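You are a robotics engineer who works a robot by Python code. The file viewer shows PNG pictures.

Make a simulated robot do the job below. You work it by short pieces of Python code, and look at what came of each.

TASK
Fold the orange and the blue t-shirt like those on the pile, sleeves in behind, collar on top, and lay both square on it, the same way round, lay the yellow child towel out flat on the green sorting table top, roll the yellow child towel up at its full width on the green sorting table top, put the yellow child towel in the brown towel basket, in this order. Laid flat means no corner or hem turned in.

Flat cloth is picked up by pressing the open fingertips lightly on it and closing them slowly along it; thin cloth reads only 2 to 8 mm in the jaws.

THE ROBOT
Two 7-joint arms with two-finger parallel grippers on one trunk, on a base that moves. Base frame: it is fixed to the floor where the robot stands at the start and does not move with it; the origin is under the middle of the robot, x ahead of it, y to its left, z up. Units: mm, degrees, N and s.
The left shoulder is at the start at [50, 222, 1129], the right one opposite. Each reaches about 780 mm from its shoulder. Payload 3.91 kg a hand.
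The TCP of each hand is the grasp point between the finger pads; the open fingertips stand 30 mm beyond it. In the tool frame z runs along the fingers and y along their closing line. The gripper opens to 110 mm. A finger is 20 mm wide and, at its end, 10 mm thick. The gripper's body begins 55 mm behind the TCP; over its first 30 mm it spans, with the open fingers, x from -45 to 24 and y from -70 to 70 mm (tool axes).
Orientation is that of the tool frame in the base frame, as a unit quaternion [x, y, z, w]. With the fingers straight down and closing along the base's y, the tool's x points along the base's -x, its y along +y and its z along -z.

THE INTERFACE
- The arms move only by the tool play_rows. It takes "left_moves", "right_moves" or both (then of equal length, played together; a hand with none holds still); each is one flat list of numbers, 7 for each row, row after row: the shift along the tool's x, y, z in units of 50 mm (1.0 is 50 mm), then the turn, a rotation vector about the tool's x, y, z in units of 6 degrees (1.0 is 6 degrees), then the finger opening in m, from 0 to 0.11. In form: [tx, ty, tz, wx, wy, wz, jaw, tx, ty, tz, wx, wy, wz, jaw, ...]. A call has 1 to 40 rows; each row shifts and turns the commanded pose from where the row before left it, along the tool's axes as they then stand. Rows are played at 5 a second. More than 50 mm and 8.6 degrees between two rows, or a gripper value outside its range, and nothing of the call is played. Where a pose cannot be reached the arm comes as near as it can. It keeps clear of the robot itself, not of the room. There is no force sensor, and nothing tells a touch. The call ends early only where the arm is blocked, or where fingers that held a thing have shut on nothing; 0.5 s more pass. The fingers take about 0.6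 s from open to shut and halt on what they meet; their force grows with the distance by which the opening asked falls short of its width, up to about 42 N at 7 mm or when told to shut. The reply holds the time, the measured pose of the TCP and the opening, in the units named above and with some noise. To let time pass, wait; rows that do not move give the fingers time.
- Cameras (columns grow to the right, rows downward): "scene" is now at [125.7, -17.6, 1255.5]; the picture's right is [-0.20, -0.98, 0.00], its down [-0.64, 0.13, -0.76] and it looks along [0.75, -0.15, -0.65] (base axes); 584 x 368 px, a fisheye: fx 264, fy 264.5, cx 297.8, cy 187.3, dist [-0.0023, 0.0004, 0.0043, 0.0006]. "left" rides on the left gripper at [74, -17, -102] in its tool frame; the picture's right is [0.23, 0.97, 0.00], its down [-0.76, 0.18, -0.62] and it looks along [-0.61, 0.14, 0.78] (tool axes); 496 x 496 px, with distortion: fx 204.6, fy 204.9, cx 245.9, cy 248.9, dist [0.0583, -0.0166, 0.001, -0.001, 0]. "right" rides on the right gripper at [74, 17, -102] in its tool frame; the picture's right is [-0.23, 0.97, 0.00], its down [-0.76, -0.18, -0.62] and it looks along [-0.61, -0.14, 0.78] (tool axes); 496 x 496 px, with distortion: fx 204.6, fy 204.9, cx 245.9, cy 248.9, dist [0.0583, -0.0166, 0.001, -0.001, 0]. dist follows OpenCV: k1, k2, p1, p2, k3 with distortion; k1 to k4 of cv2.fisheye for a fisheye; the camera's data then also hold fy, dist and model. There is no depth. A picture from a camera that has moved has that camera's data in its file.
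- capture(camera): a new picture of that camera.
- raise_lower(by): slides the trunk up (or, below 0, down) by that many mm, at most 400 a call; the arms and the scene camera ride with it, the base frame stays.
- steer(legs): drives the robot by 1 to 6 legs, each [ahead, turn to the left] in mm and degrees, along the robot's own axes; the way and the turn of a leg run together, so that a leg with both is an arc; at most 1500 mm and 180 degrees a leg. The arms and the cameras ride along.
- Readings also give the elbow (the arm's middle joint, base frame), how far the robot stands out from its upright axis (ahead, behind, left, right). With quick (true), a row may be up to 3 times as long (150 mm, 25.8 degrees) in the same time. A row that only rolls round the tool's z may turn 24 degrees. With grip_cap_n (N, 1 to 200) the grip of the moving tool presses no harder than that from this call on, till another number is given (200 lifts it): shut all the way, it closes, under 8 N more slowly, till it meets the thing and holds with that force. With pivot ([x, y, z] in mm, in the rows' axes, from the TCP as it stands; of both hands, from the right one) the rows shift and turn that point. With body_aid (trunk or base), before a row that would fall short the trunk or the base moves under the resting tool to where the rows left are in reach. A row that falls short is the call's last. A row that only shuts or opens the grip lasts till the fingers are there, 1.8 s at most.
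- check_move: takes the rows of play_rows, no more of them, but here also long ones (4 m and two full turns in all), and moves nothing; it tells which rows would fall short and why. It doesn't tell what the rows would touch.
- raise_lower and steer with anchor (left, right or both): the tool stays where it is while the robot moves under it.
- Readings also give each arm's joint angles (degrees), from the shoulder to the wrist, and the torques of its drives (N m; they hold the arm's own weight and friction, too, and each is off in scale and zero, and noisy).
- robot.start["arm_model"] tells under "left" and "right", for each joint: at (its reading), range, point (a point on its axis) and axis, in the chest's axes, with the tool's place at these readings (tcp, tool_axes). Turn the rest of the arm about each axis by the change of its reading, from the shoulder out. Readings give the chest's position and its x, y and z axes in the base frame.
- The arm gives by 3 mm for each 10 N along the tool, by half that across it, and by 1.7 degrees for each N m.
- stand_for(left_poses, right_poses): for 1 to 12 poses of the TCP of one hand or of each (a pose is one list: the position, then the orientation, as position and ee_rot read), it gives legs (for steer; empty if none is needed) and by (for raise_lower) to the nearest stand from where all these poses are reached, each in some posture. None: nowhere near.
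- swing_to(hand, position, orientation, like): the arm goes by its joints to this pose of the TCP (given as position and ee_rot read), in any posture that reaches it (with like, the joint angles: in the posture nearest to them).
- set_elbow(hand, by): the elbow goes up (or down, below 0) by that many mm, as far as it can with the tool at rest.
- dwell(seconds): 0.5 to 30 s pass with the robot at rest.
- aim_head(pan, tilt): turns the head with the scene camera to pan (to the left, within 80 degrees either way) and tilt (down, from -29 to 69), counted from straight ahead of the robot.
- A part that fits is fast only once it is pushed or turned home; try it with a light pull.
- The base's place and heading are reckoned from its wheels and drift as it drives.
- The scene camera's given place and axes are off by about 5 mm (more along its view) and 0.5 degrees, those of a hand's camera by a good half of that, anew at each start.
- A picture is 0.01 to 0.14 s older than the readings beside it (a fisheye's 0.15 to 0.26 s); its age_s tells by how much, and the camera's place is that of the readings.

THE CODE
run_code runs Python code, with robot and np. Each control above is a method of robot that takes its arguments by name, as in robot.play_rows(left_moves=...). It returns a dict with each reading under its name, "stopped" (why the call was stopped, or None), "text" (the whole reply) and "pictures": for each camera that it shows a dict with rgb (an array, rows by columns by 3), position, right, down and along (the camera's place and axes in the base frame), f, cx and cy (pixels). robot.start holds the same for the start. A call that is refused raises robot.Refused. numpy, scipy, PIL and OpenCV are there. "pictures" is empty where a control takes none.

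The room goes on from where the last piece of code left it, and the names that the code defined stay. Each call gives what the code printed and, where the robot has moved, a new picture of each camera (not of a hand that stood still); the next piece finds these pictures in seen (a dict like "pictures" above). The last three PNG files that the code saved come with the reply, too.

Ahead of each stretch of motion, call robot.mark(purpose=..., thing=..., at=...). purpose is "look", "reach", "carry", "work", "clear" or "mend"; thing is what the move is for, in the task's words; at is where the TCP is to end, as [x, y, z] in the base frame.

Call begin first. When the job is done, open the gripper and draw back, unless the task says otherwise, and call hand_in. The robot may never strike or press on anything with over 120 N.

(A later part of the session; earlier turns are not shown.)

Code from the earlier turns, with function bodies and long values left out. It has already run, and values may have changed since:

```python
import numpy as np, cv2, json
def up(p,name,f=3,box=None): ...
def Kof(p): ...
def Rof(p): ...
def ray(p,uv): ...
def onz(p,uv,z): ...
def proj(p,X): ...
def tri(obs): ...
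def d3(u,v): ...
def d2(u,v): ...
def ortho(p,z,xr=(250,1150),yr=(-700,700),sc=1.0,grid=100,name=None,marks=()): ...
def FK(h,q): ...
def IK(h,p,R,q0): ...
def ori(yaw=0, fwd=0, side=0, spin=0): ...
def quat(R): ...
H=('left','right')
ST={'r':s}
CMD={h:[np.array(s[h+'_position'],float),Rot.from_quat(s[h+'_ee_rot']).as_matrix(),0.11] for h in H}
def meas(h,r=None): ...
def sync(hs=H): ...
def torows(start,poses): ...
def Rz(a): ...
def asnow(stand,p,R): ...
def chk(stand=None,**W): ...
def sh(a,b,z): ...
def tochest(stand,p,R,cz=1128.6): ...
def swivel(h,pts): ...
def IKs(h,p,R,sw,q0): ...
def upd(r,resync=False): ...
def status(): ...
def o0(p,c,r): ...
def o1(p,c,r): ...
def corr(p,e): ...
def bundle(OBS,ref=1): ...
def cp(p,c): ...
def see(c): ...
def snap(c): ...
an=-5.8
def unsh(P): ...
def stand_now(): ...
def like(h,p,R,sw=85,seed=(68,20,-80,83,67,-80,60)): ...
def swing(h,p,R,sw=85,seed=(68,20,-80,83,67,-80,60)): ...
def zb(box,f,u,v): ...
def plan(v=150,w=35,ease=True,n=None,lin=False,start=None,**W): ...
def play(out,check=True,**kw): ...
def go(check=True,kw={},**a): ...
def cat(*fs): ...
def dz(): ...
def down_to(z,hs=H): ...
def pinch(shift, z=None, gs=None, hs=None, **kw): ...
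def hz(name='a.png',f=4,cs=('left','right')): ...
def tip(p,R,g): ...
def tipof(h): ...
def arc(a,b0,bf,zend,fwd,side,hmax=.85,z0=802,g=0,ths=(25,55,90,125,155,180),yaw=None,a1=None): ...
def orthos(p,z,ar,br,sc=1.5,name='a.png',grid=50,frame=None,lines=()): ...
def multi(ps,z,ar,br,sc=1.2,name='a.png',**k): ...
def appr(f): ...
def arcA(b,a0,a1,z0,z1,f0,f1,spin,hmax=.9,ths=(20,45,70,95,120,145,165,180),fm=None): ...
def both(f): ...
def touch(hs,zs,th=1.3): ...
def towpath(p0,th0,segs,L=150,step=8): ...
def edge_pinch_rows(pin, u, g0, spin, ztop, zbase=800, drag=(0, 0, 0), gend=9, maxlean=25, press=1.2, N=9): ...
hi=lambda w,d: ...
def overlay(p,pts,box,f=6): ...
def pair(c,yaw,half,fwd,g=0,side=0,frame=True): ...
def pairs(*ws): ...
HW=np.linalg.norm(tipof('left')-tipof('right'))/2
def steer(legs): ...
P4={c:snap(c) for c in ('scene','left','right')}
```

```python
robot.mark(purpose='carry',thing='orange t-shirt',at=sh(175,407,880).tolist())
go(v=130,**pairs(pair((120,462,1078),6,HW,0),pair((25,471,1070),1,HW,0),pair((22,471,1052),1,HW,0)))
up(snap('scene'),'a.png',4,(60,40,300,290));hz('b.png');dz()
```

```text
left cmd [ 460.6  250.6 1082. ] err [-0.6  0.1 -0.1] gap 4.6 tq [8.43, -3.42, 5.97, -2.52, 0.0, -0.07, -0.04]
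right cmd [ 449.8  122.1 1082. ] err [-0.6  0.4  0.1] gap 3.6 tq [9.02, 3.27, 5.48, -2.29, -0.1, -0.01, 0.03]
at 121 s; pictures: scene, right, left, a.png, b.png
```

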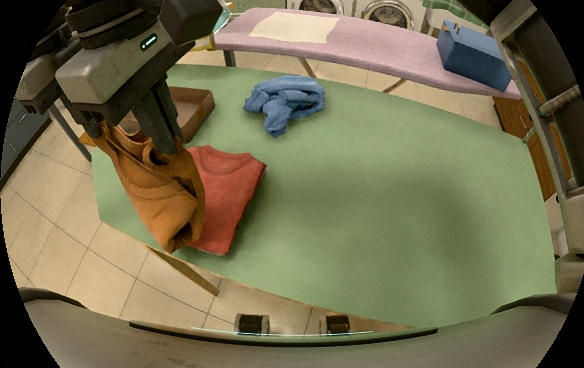

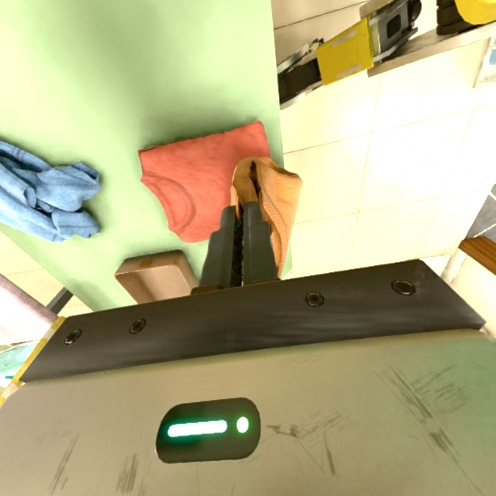

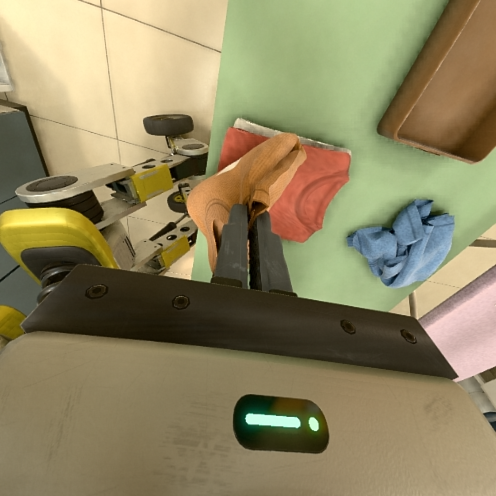

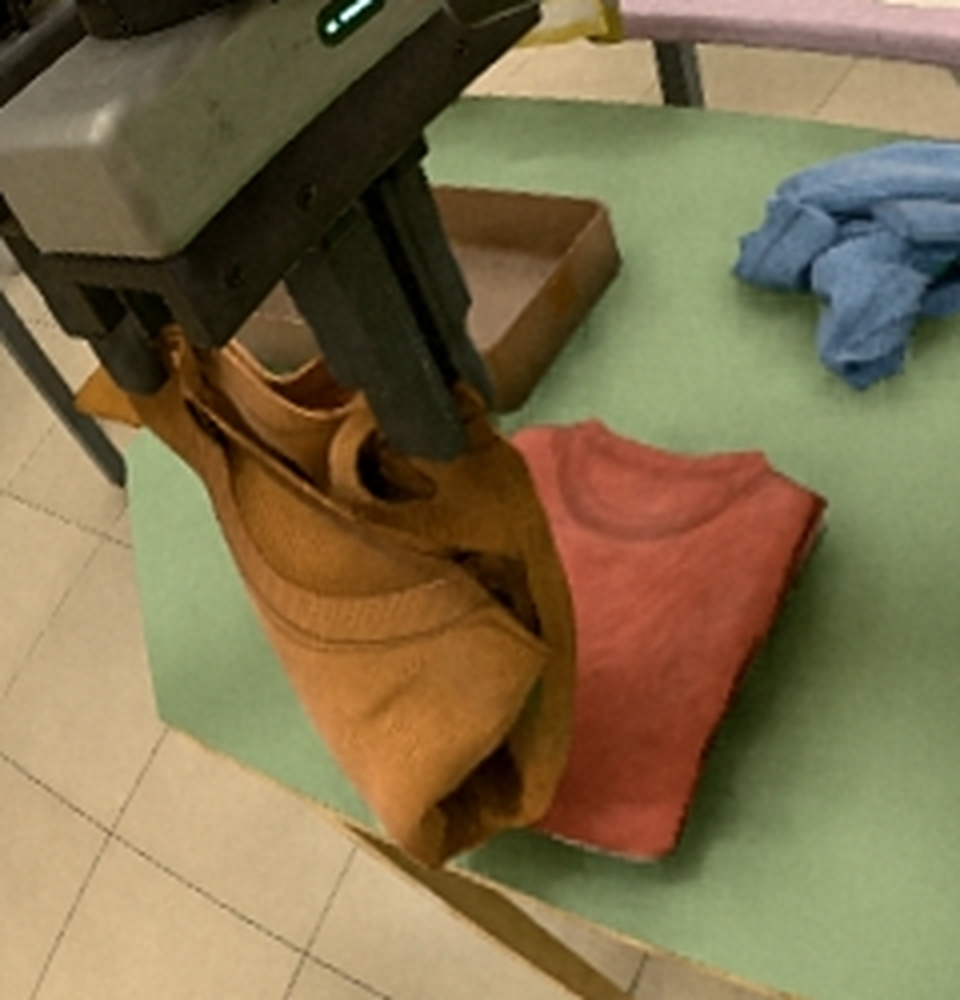

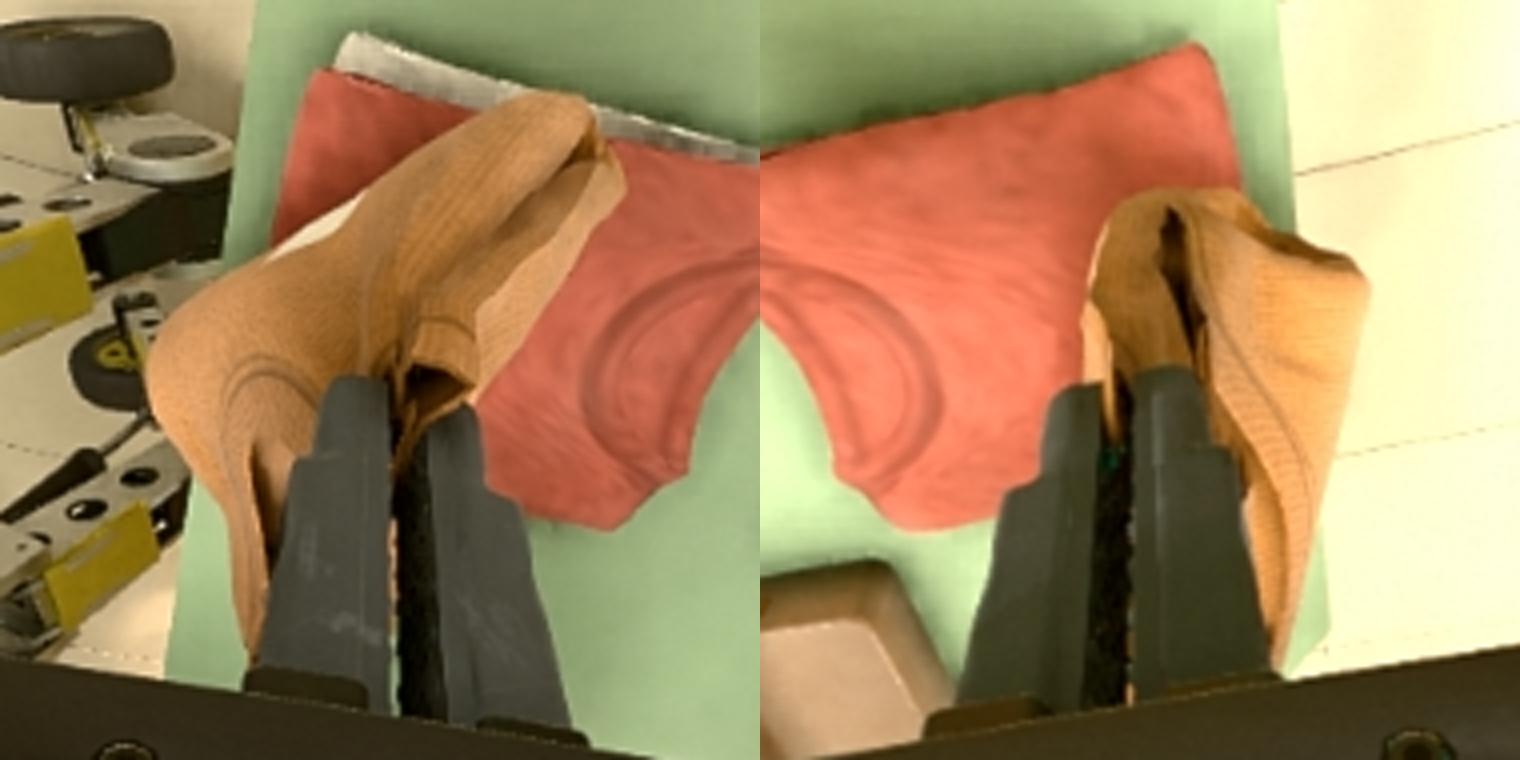

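```python
go(v=110,**pairs(pair((-45,471,1040),1,HW,0),pair((-50,471,1012),1,HW,0),pair((-10,471,985),1,HW,-4),pair((55,471,950),1,HW,-10)))
up(snap('scene'),'a.png',4,(60,40,300,290));hz('b.png');dz()
```

```text
left cmd [498.6 246.8 979.5] err [-0.9 -0.1  0.3] gap 4.6 tq [10.5, -0.26, 6.92, -0.42, 0.05, -0.21, 0.01]
right cmd [487.8 118.4 979.5] err [ 0.6 -0.2  0.3] gap 3.6 tq [10.79, 0.81, 6.32, -1.05, 0.3, -0.08, 0.0]
at 127 s; pictures: scene, right, left, a.png, b.png
```

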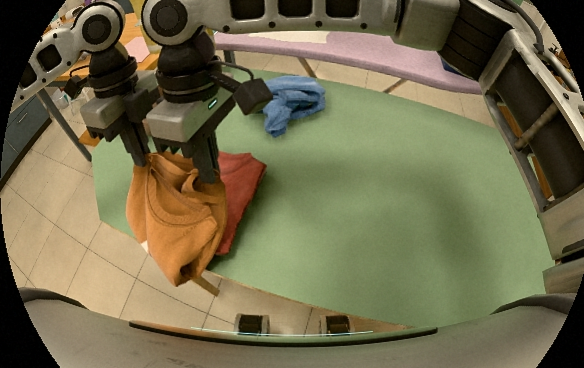

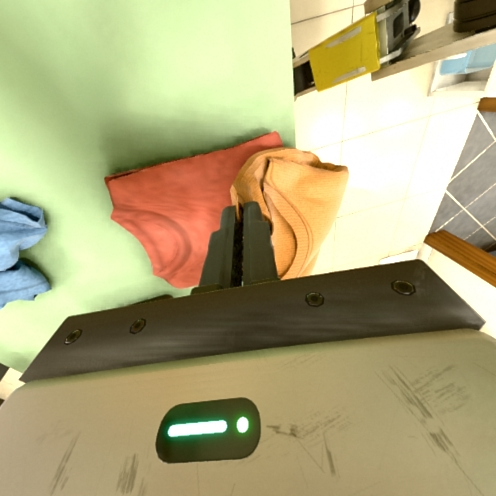

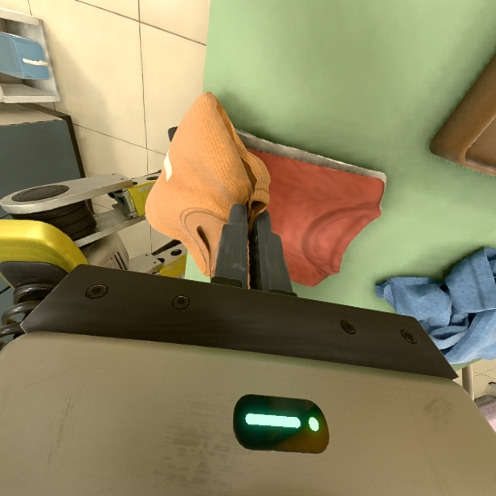

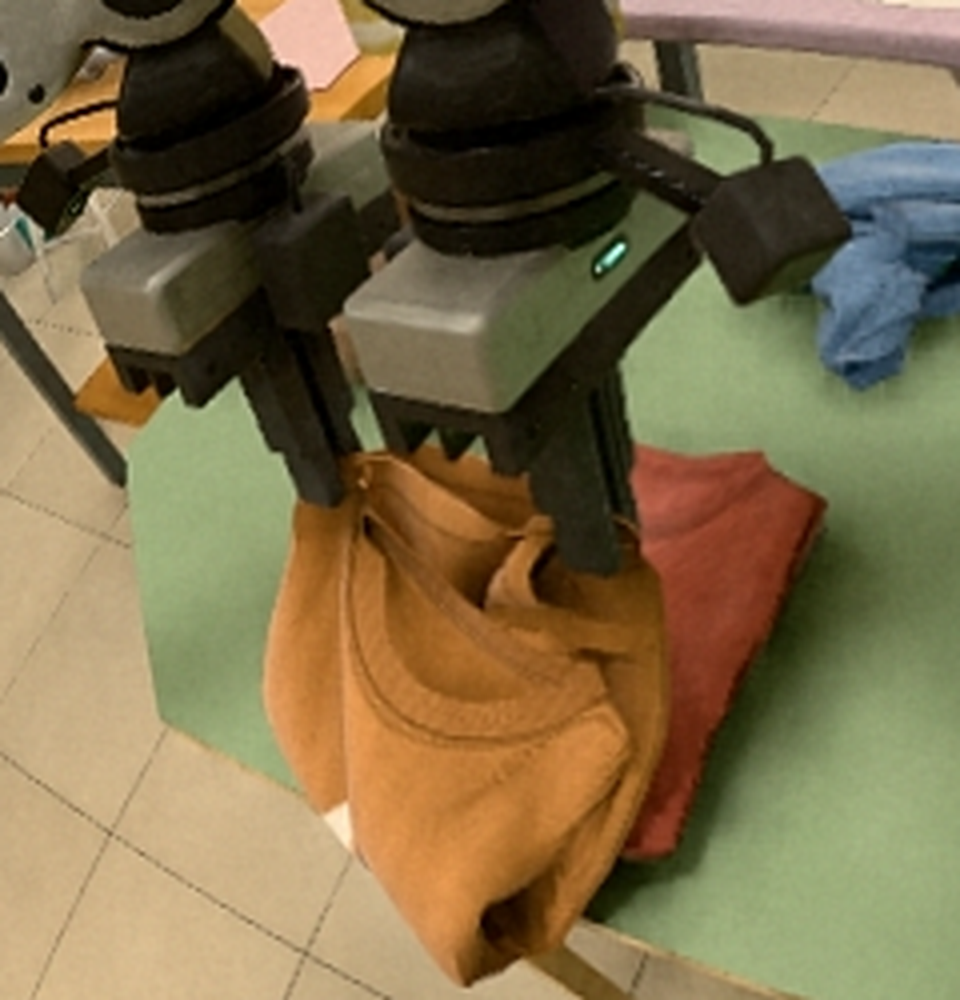

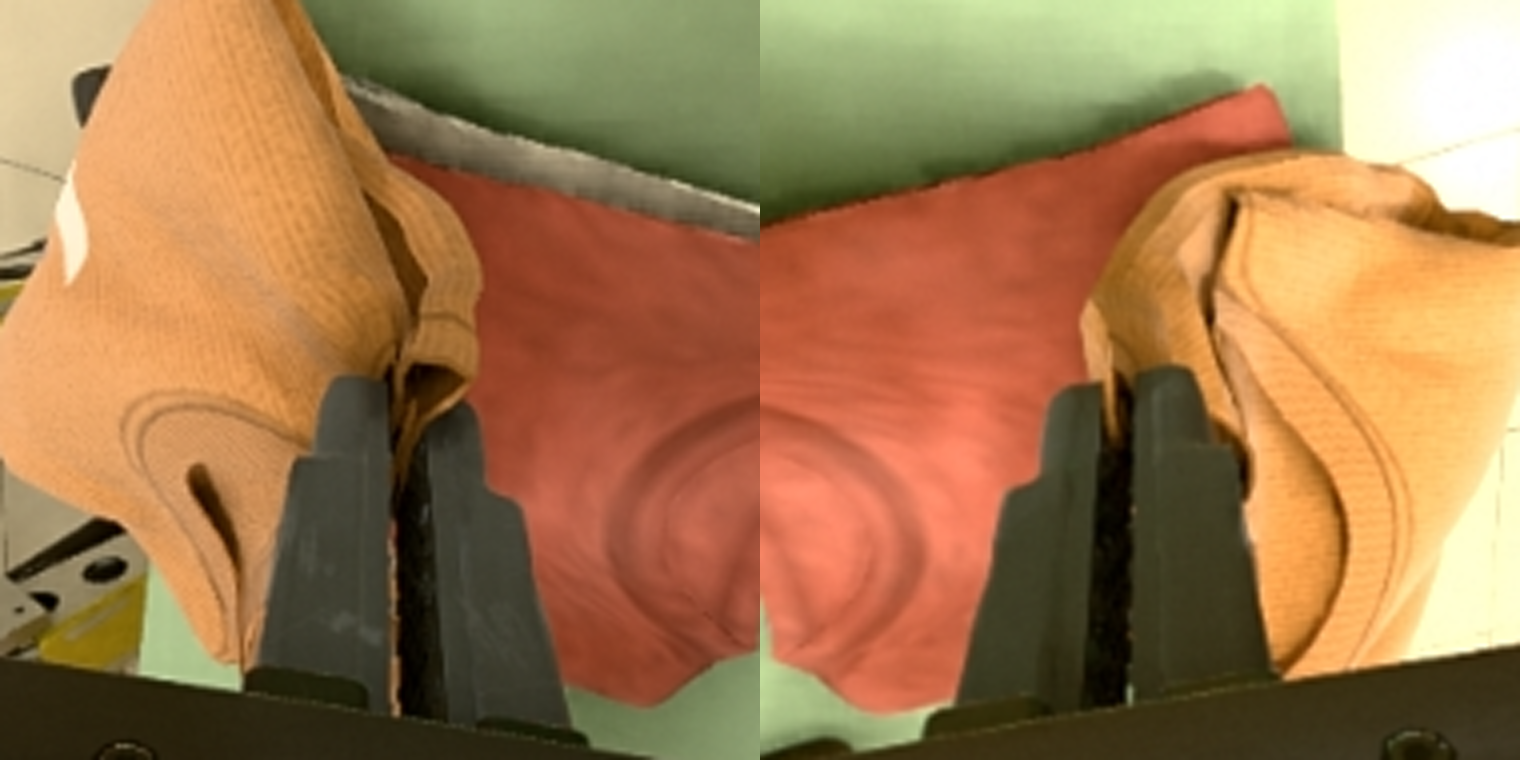

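```python
go(v=90,**pairs(pair((110,471,915),1,HW,-16),pair((155,471,875),1,HW,-22),pair((177,471,846),1,HW,-25)))
up(snap('scene'),'a.png',4,(100,90,300,290));multi([snap('scene'),snap('left'),snap('right')],842,(-70,240),(340,620),1.8,'b.png');dz()
```

```text
left cmd [627.4 233.8 873.2] err [-1.7 -0.5  3.5] gap 5.3 tq [12.37, -0.29, 4.81, -0.45, -0.36, 0.99, 0.06]
right cmd [616.6 105.4 873.2] err [-2.4  0.6  3.4] gap 3.8 tq [11.79, 0.14, 3.28, -0.91, -0.64, 0.33, 0.04]
at 133 s; pictures: scene, right, left, a.png, b.png
```

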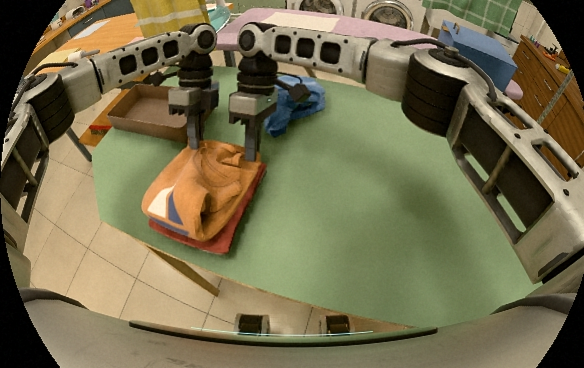

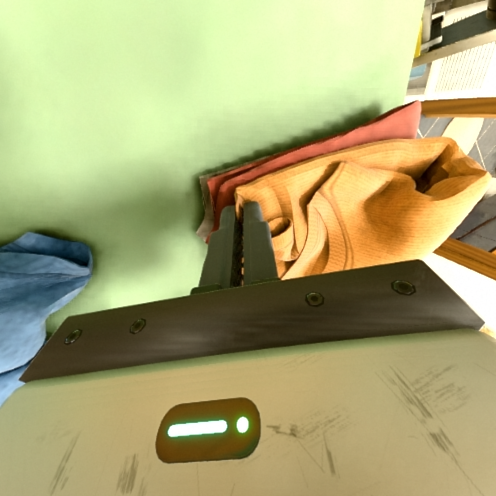

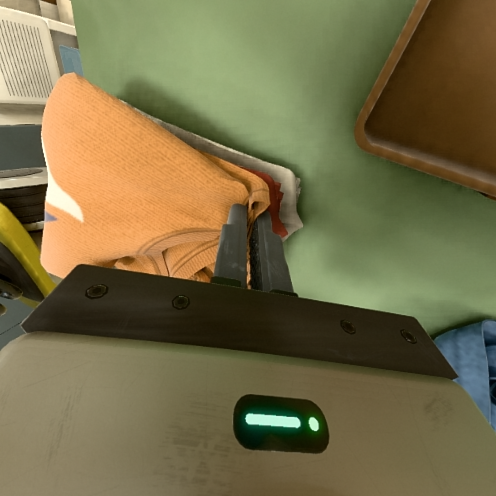

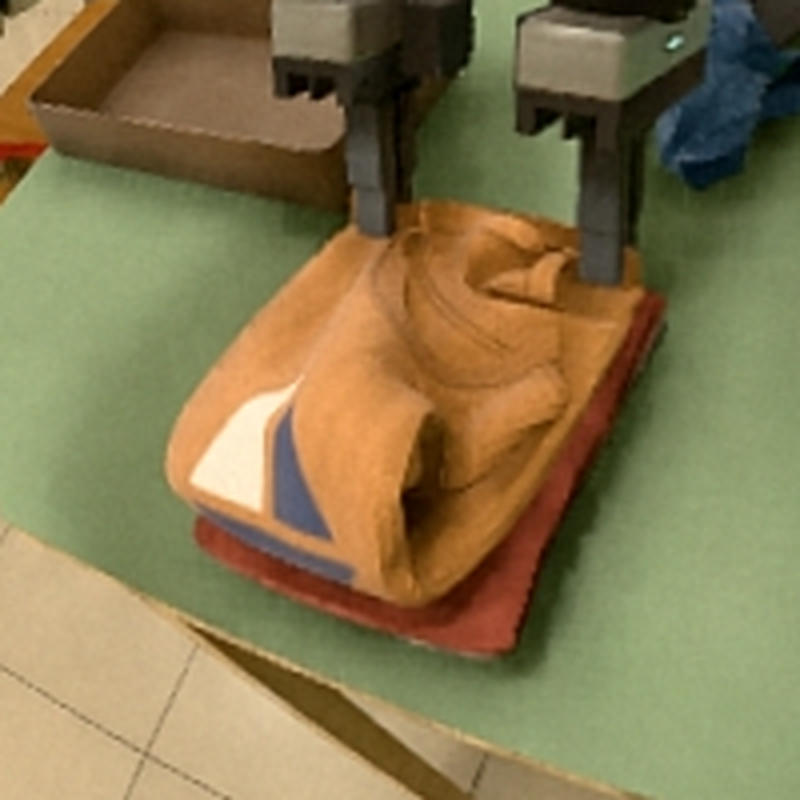

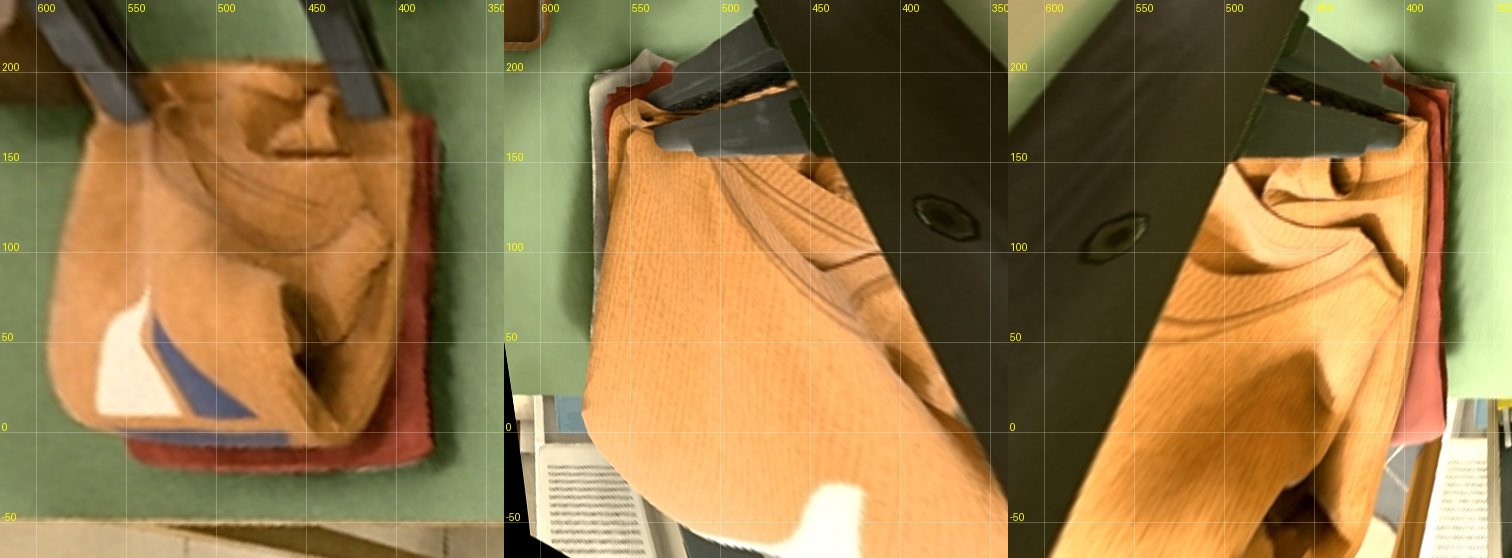

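```python
robot.mark(purpose='mend',thing='orange t-shirt',at=sh(110,405,920).tolist())
Lh=(CMD['left'][0]+[0,0,3],CMD['left'][1],0)
r0=unsh(tipof('right'))
play(cat(dict(n=3,ease=False,left=[Lh],right=[tip(sh(r0[0]+13,r0[1],856),ori(an,-15,0,90),.028)]),
   dict(v=70,left=[Lh]*4,right=[tip(sh(215,r0[1],854),ori(an,0,0,90),.028),tip(sh(220,r0[1]-3,885),ori(an,0,0,90),.028),tip(sh(160,390,915),ori(an,0,0,90),.035),tip(sh(105,385,915),ori(an,0,0,90),.035)])))
P5={c:snap(c) for c in ('scene','left','right')}
up(P5['scene'],'a.png',5,(120,120,290,270));up(P5['right'],'b.png',4,(120,80,400,300));dz()
```

```text
left cmd [627.4 233.8 876.2] err [-1.2 -0.3  2.2] gap 4.8 tq [13.36, 0.13, 5.51, -0.63, -0.24, 0.56, -0.01]
right cmd [529.1  92.4 945. ] err [-1.   0.2  0.9] gap 35.3 tq [11.45, 1.17, 6.39, -1.21, 0.1, -0.04, -0.04]
at 137 s; pictures: scene, right, a.png, b.png
```

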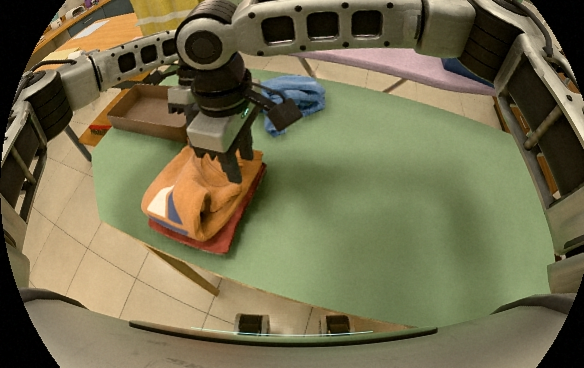

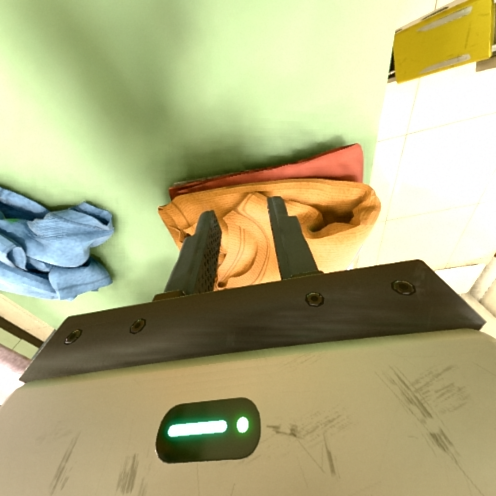

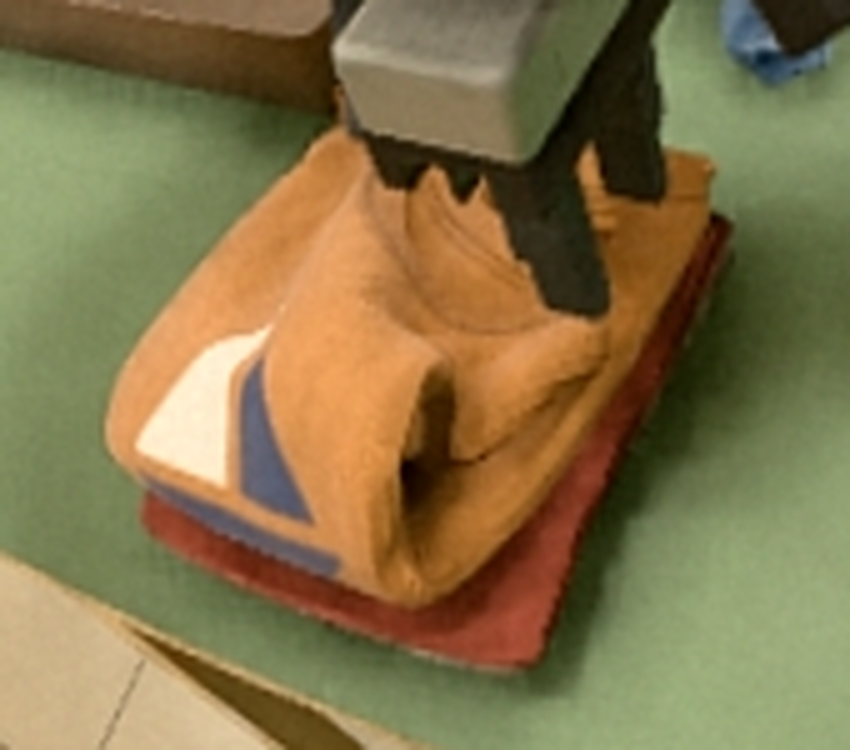

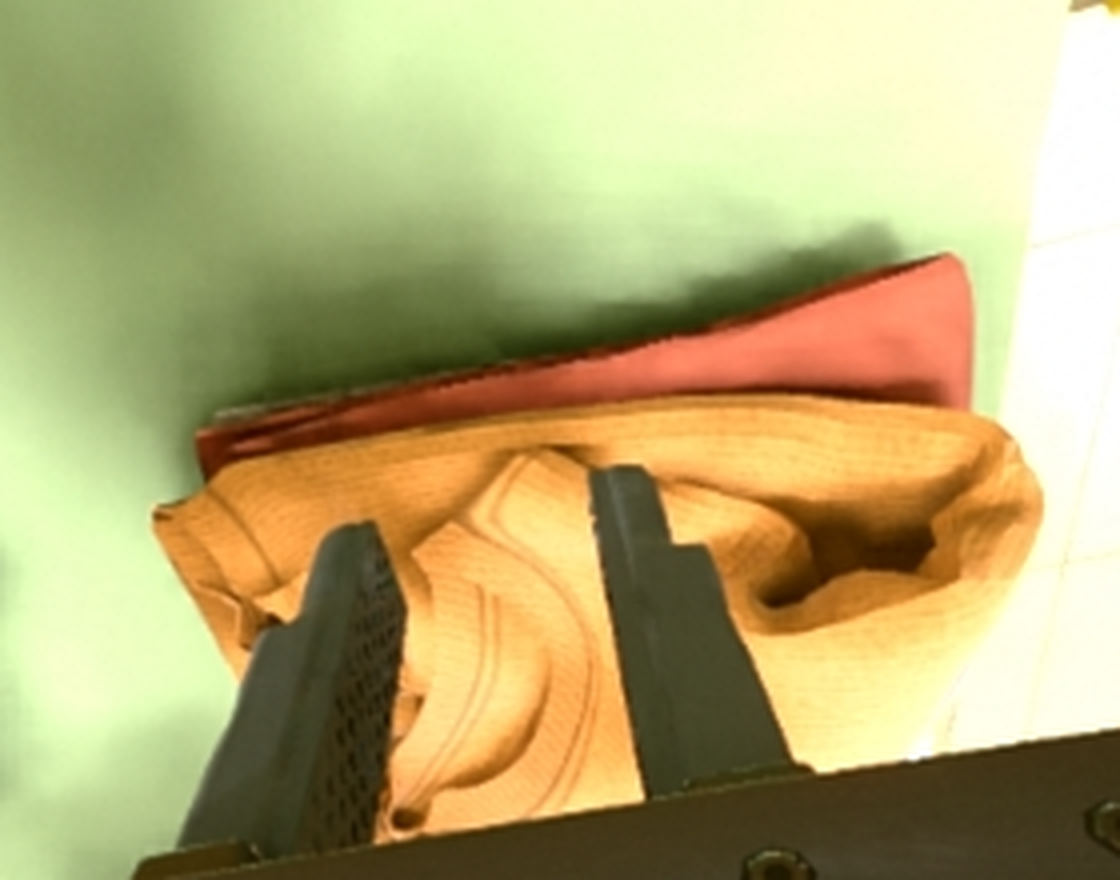

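```python
def T(obs):
    X,e=tri(obs);return unsh(X).round(1),e
print('corner',T([(P5['scene'],zb((100,90),4,566,402)),(P5['right'],zb((120,80),4,535,450))]))
print('red near right',T([(P5['scene'],zb((120,120),5,540,655)),(P5['right'],zb((120,80),4,955,255))]))
print('red far right',T([(P5['scene'],zb((120,120),5,733,222)),(P5['right'],zb((120,80),4,196,432))]))
print('hem corner',T([(P5['scene'],zb((120,120),5,712,158)),(P5['right'],zb((120,80),4,155,512))]))
print('bulge',T([(P5['scene'],zb((120,120),5,435,365)),(P5['right'],zb((120,80),4,790,630))]))
for z in (845,850,855,860): print(z,[unsh(onz(P5['right'],zb((120,80),4,*u),z)).round() for u in ((535,450),(412,552),(455,520))],unsh(onz(P5['scene'],zb((100,90),4,566,402),z)).round())
multi([P5['scene'],P5['right']],852,(-50,240),(340,620),2.2)
```

```text
corner (array([ 94.7, 392.9, 861.6]), [1.4, 1.4])
red near right (array([ -6.7, 380.4, 838.1]), [1.1, 1.1])
red far right (array([184.3, 381.7, 829.3]), [2.3, 2.3])
hem corner (array([193.2, 391.4, 853.9]), [2.5, 2.5])
bulge (array([ 49.2, 424.3, 907.3]), [1.4, 1.4])
845 [array([ 96., 399., 845.]), array([135., 420., 845.]), array([121., 413., 845.])] [104. 401. 845.]
850 [array([ 95., 396., 850.]), array([134., 417., 850.]), array([120., 410., 850.])] [101. 399. 850.]
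855 [array([ 95., 394., 855.]), array([133., 414., 855.]), array([119., 408., 855.])] [ 99. 397. 855.]
860 [array([ 95., 392., 860.]), array([131., 412., 860.]), array([118., 405., 860.])] [ 96. 395. 860.]
at 137 s; pictures: a.png
```

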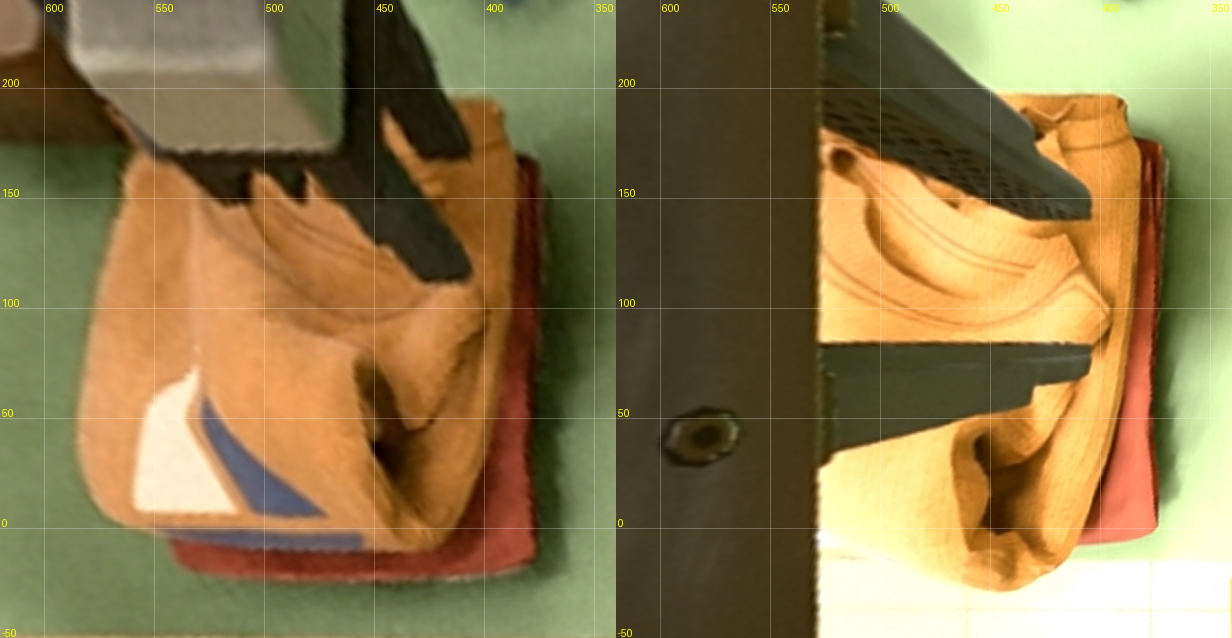

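```python
robot.mark(purpose='mend',thing='orange t-shirt',at=sh(102,405,881).tolist())
Rr=ori(an-38,8,0,90)
play(cat(dict(v=90,right=[tip(sh(102,405,878),Rr,.036)]),dict(v=40,right=[tip(sh(102,405,852),Rr,.036)])));dz();hz(cs=('right',))
up(snap('scene'),'b.png',5,(120,120,290,270))
```

```text
left cmd [627.4 233.8 876.2] err [-1.2 -0.3  2.4] gap 4.8 tq [13.19, -0.05, 5.49, -0.69, -0.21, 0.52, 0.01]
right cmd [525.1 115.5 881.7] err [-0.3  0.3  1.6] gap 35.3 tq [9.72, 0.79, 4.82, -0.84, -0.15, -0.12, 0.0]
at 140 s; pictures: scene, right, a.png, b.png
```

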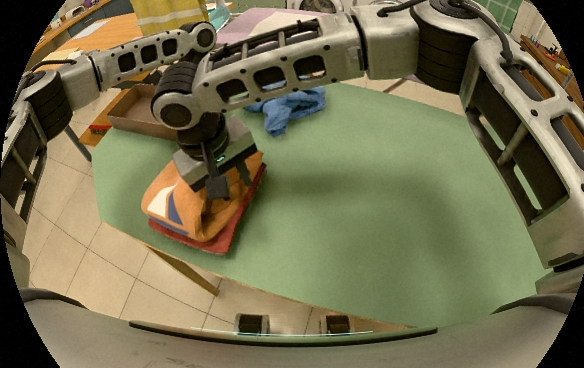

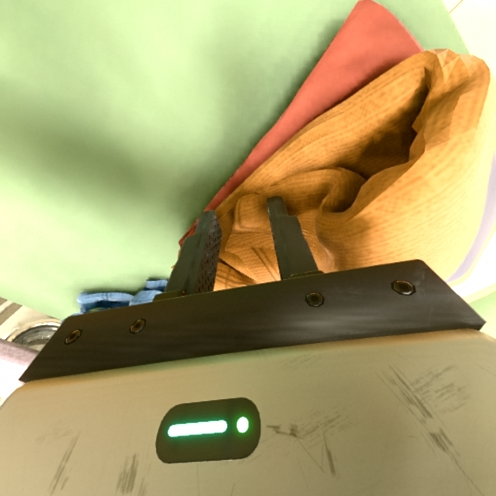

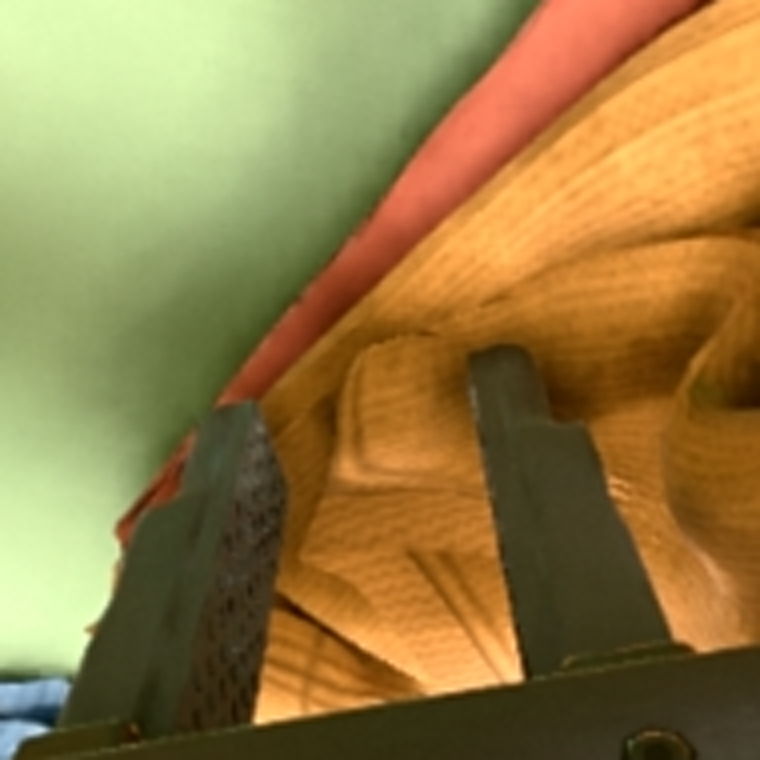

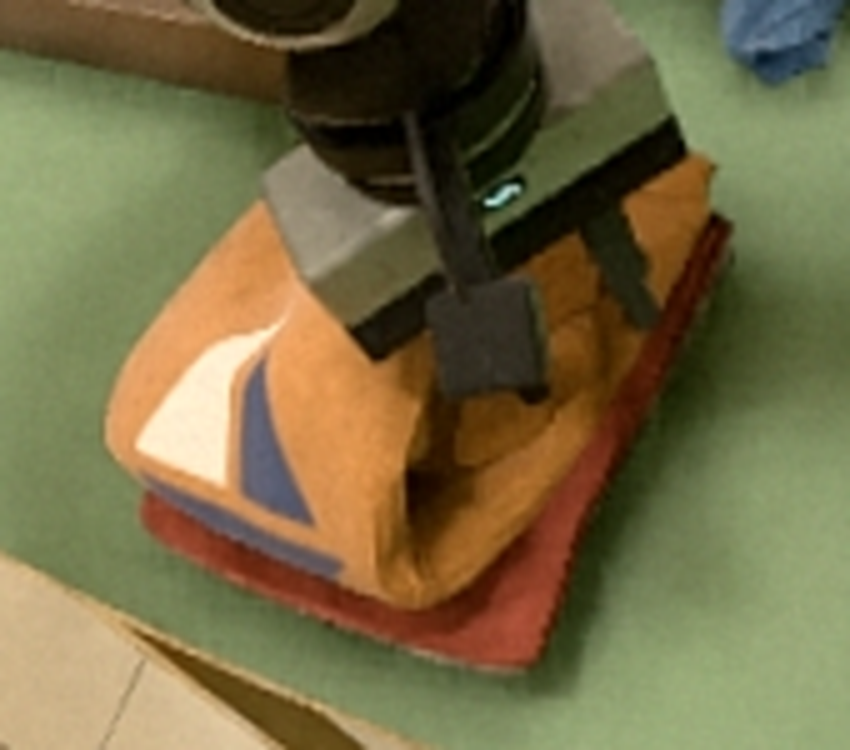

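```python
d=Rz(an-38)@np.array([1.,0,0]);pin=sh(102,405,0)-d*17.8
E=edge_pinch_rows(pin,an-38+180,36,-90,850.5,zbase=850.5,N=6)  # geometry only
rows=[]
for i,g in enumerate(np.linspace(36,7,7)[1:]):
    ln=8+12*(i+1)/6;y=d*np.cos(np.radians(ln))+np.array([0,0,np.sin(np.radians(ln))])
    rows.append(tip(np.r_[pin[:2],850]+y*g/2,ori(an-38,-ln*-1,0,90),g/1000))
print([ (r[1][:,1]).round(2) for r in rows[:1]], d)
rows+=[(rows[-1][0],rows[-1][1],0.)]*2
play({'right':rows});dz()
go(v=50,right=[(CMD['right'][0]+[8,-3,16],ori(an-32,10,0,90),0)]);dz();hz(cs=('right',));up(snap('scene'),'b.png',5,(120,120,290,270))
```

```text
[array([-0.7,  0.7, -0.2])] [ 0.7 -0.7  0. ]
left cmd [627.4 233.8 876.2] err [-1.1 -0.5  2.5] gap 4.8 tq [13.25, 0.03, 5.36, -0.68, -0.21, 0.46, 0.01]
right cmd [510.2 129.8 879.4] err [-0.3  0.5  2.4] gap 2.9 tq [8.54, 0.21, 4.88, -0.72, 0.17, 0.11, -0.02]
left cmd [627.4 233.8 876.2] err [-0.9 -0.4  2.4] gap 4.8 tq [13.19, 0.16, 5.32, -0.67, -0.18, 0.42, 0.02]
right cmd [518.2 126.8 895.4] err [-0.9  0.4 -0.6] gap 2.9 tq [10.41, 0.62, 5.85, -0.89, -0.2, -0.09, 0.04]
at 151 s; pictures: scene, right, a.png, b.png
```

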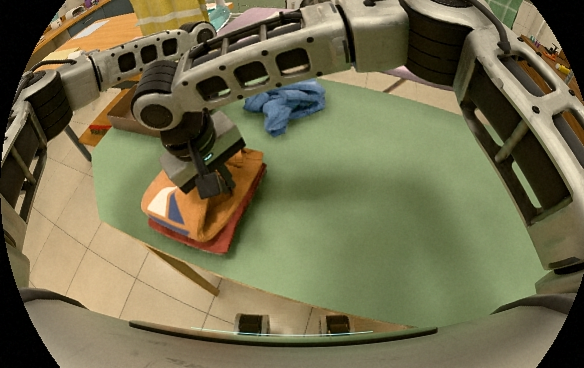

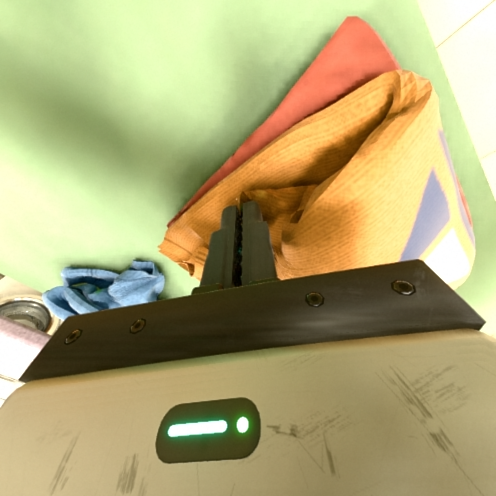

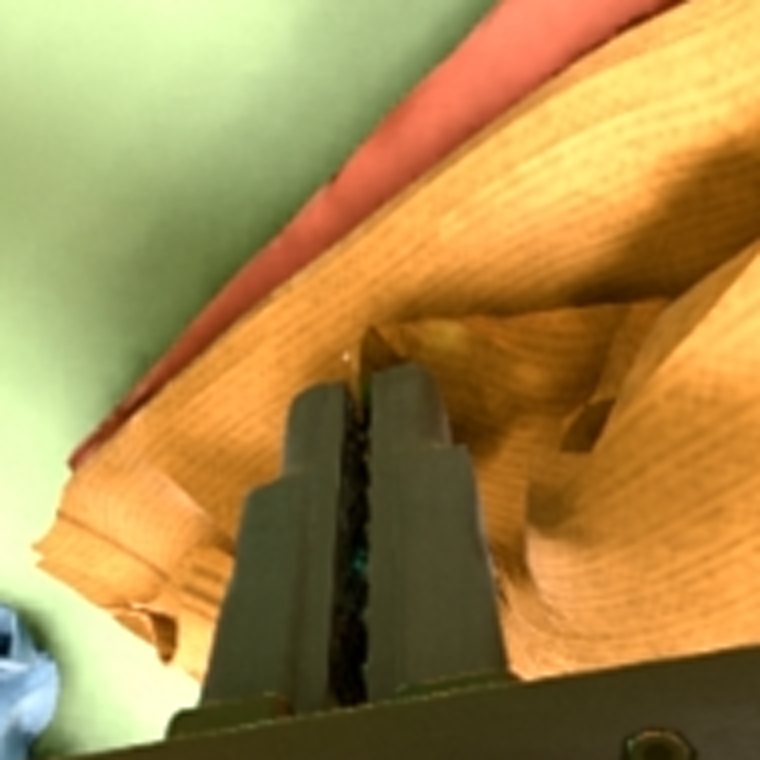

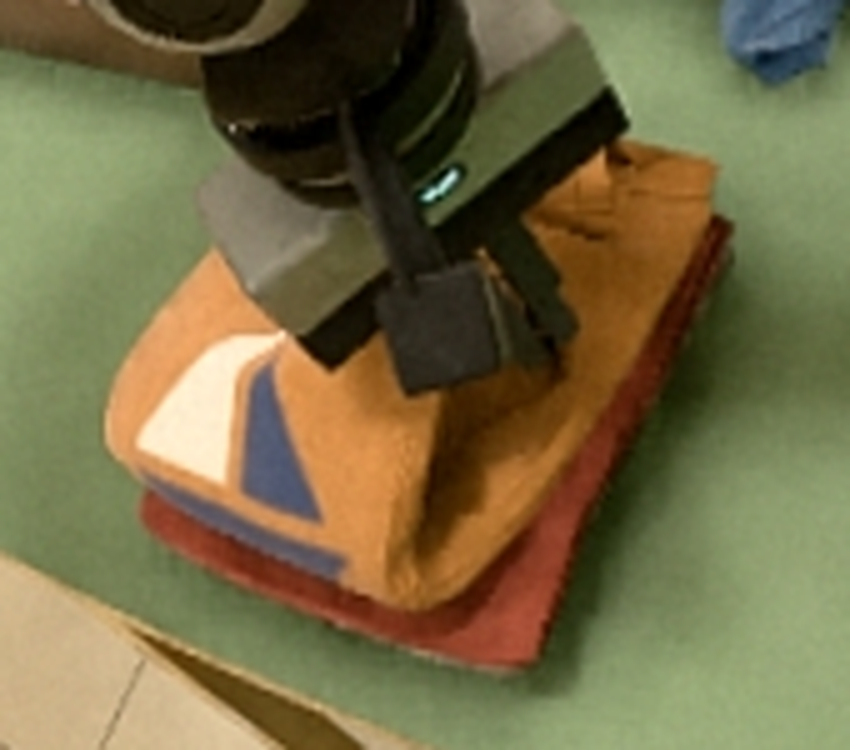

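```python
robot.mark(purpose='mend',thing='orange t-shirt',at=sh(186,396,886).tolist())
go(v=60,right=[tip(sh(128,402,880),ori(an-20,0,0,90),0),tip(sh(160,397,876),ori(an-8,-10,0,90),0),tip(sh(178,396,860),ori(an,-18,0,90),0)])
dz();up(snap('scene'),'a.png',5,(120,120,290,270));multi([snap('scene'),snap('left'),snap('right')],852,(-70,240),(340,620),1.8,'b.png')
```

```text
left cmd [627.4 233.8 876.2] err [-0.9 -0.4  2.5] gap 4.8 tq [13.07, 0.14, 5.28, -0.63, -0.2, 0.38, 0.01]
right cmd [612.   95.  888.5] err [-0.2  0.9  0.5] gap 2.9 tq [13.77, -0.94, 5.69, -0.02, 0.19, -0.22, -0.05]
at 155 s; pictures: scene, right, a.png, b.png
```

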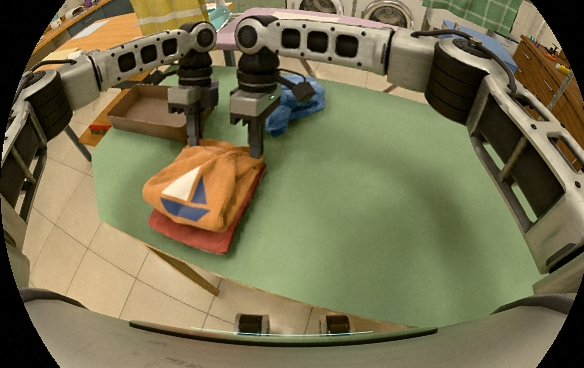

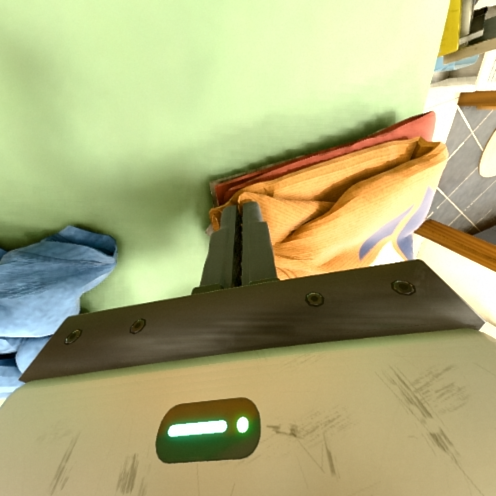

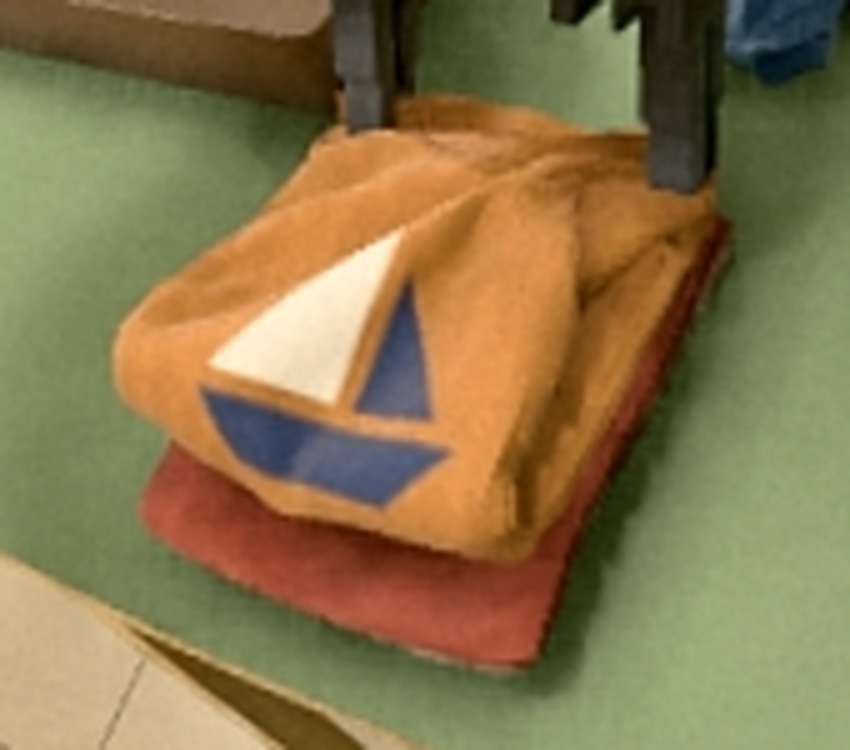

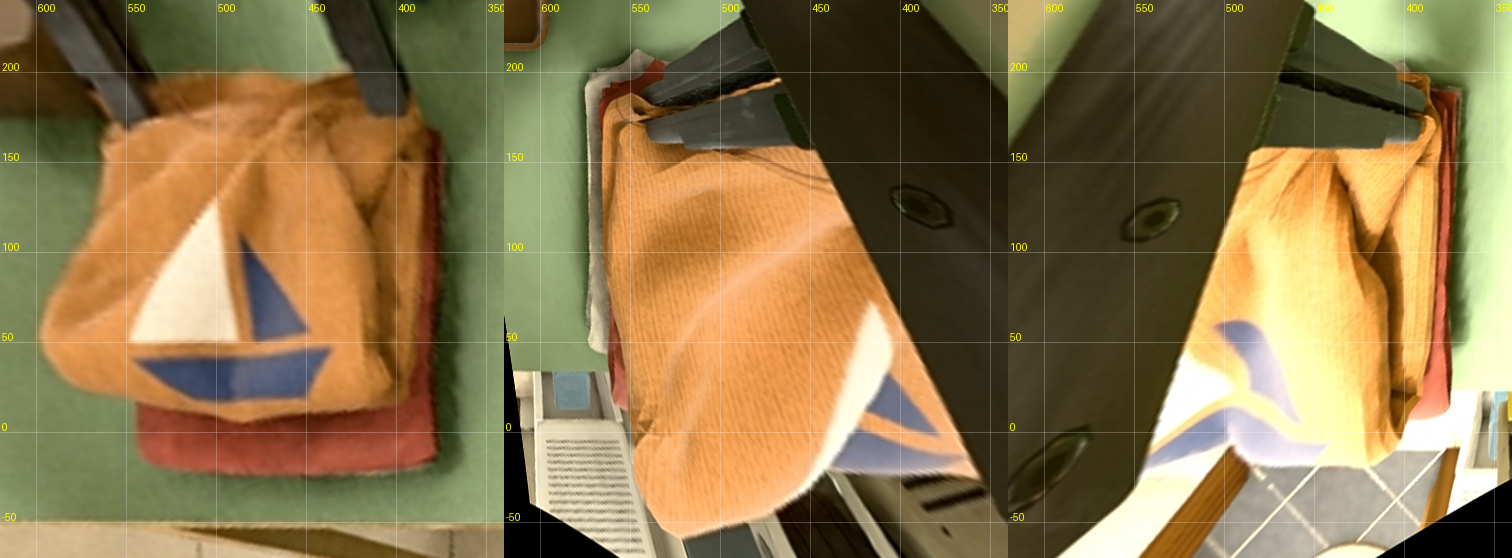

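```python
robot.mark(purpose='mend',thing='orange t-shirt',at=sh(60,440,980).tolist())
play(cat(dict(n=3,ease=False,right=[tip(sh(191,396,863),ori(an,-10,0,90),.028)]),
   dict(v=80,w=42,right=[tip(sh(218,395,861),ori(an,0,0,90),.028),tip(sh(220,390,900),ori(an,0,0,90),.028),tip(sh(140,370,950),ori(an,5,5,60),.06),tip(sh(50,370,955),ori(an,10,10,35),.08)])))
P6={c:snap(c) for c in ('scene','left','right')}
up(P6['scene'],'a.png',5,(120,120,290,270));up(P6['right'],'b.png',3,(100,50,450,320));dz()
```

```text
left cmd [627.4 233.8 876.2] err [-0.7 -0.4  2.5] gap 4.8 tq [13.05, 0.62, 5.11, -0.44, -0.16, 0.36, 0.01]
right cmd [467.1  78.5 984.1] err [-1.2  0.   0.7] gap 79.0 tq [9.81, 2.11, 5.58, -1.31, -0.37, -0.05, 0.08]
at 159 s; pictures: scene, right, a.png, b.png
```

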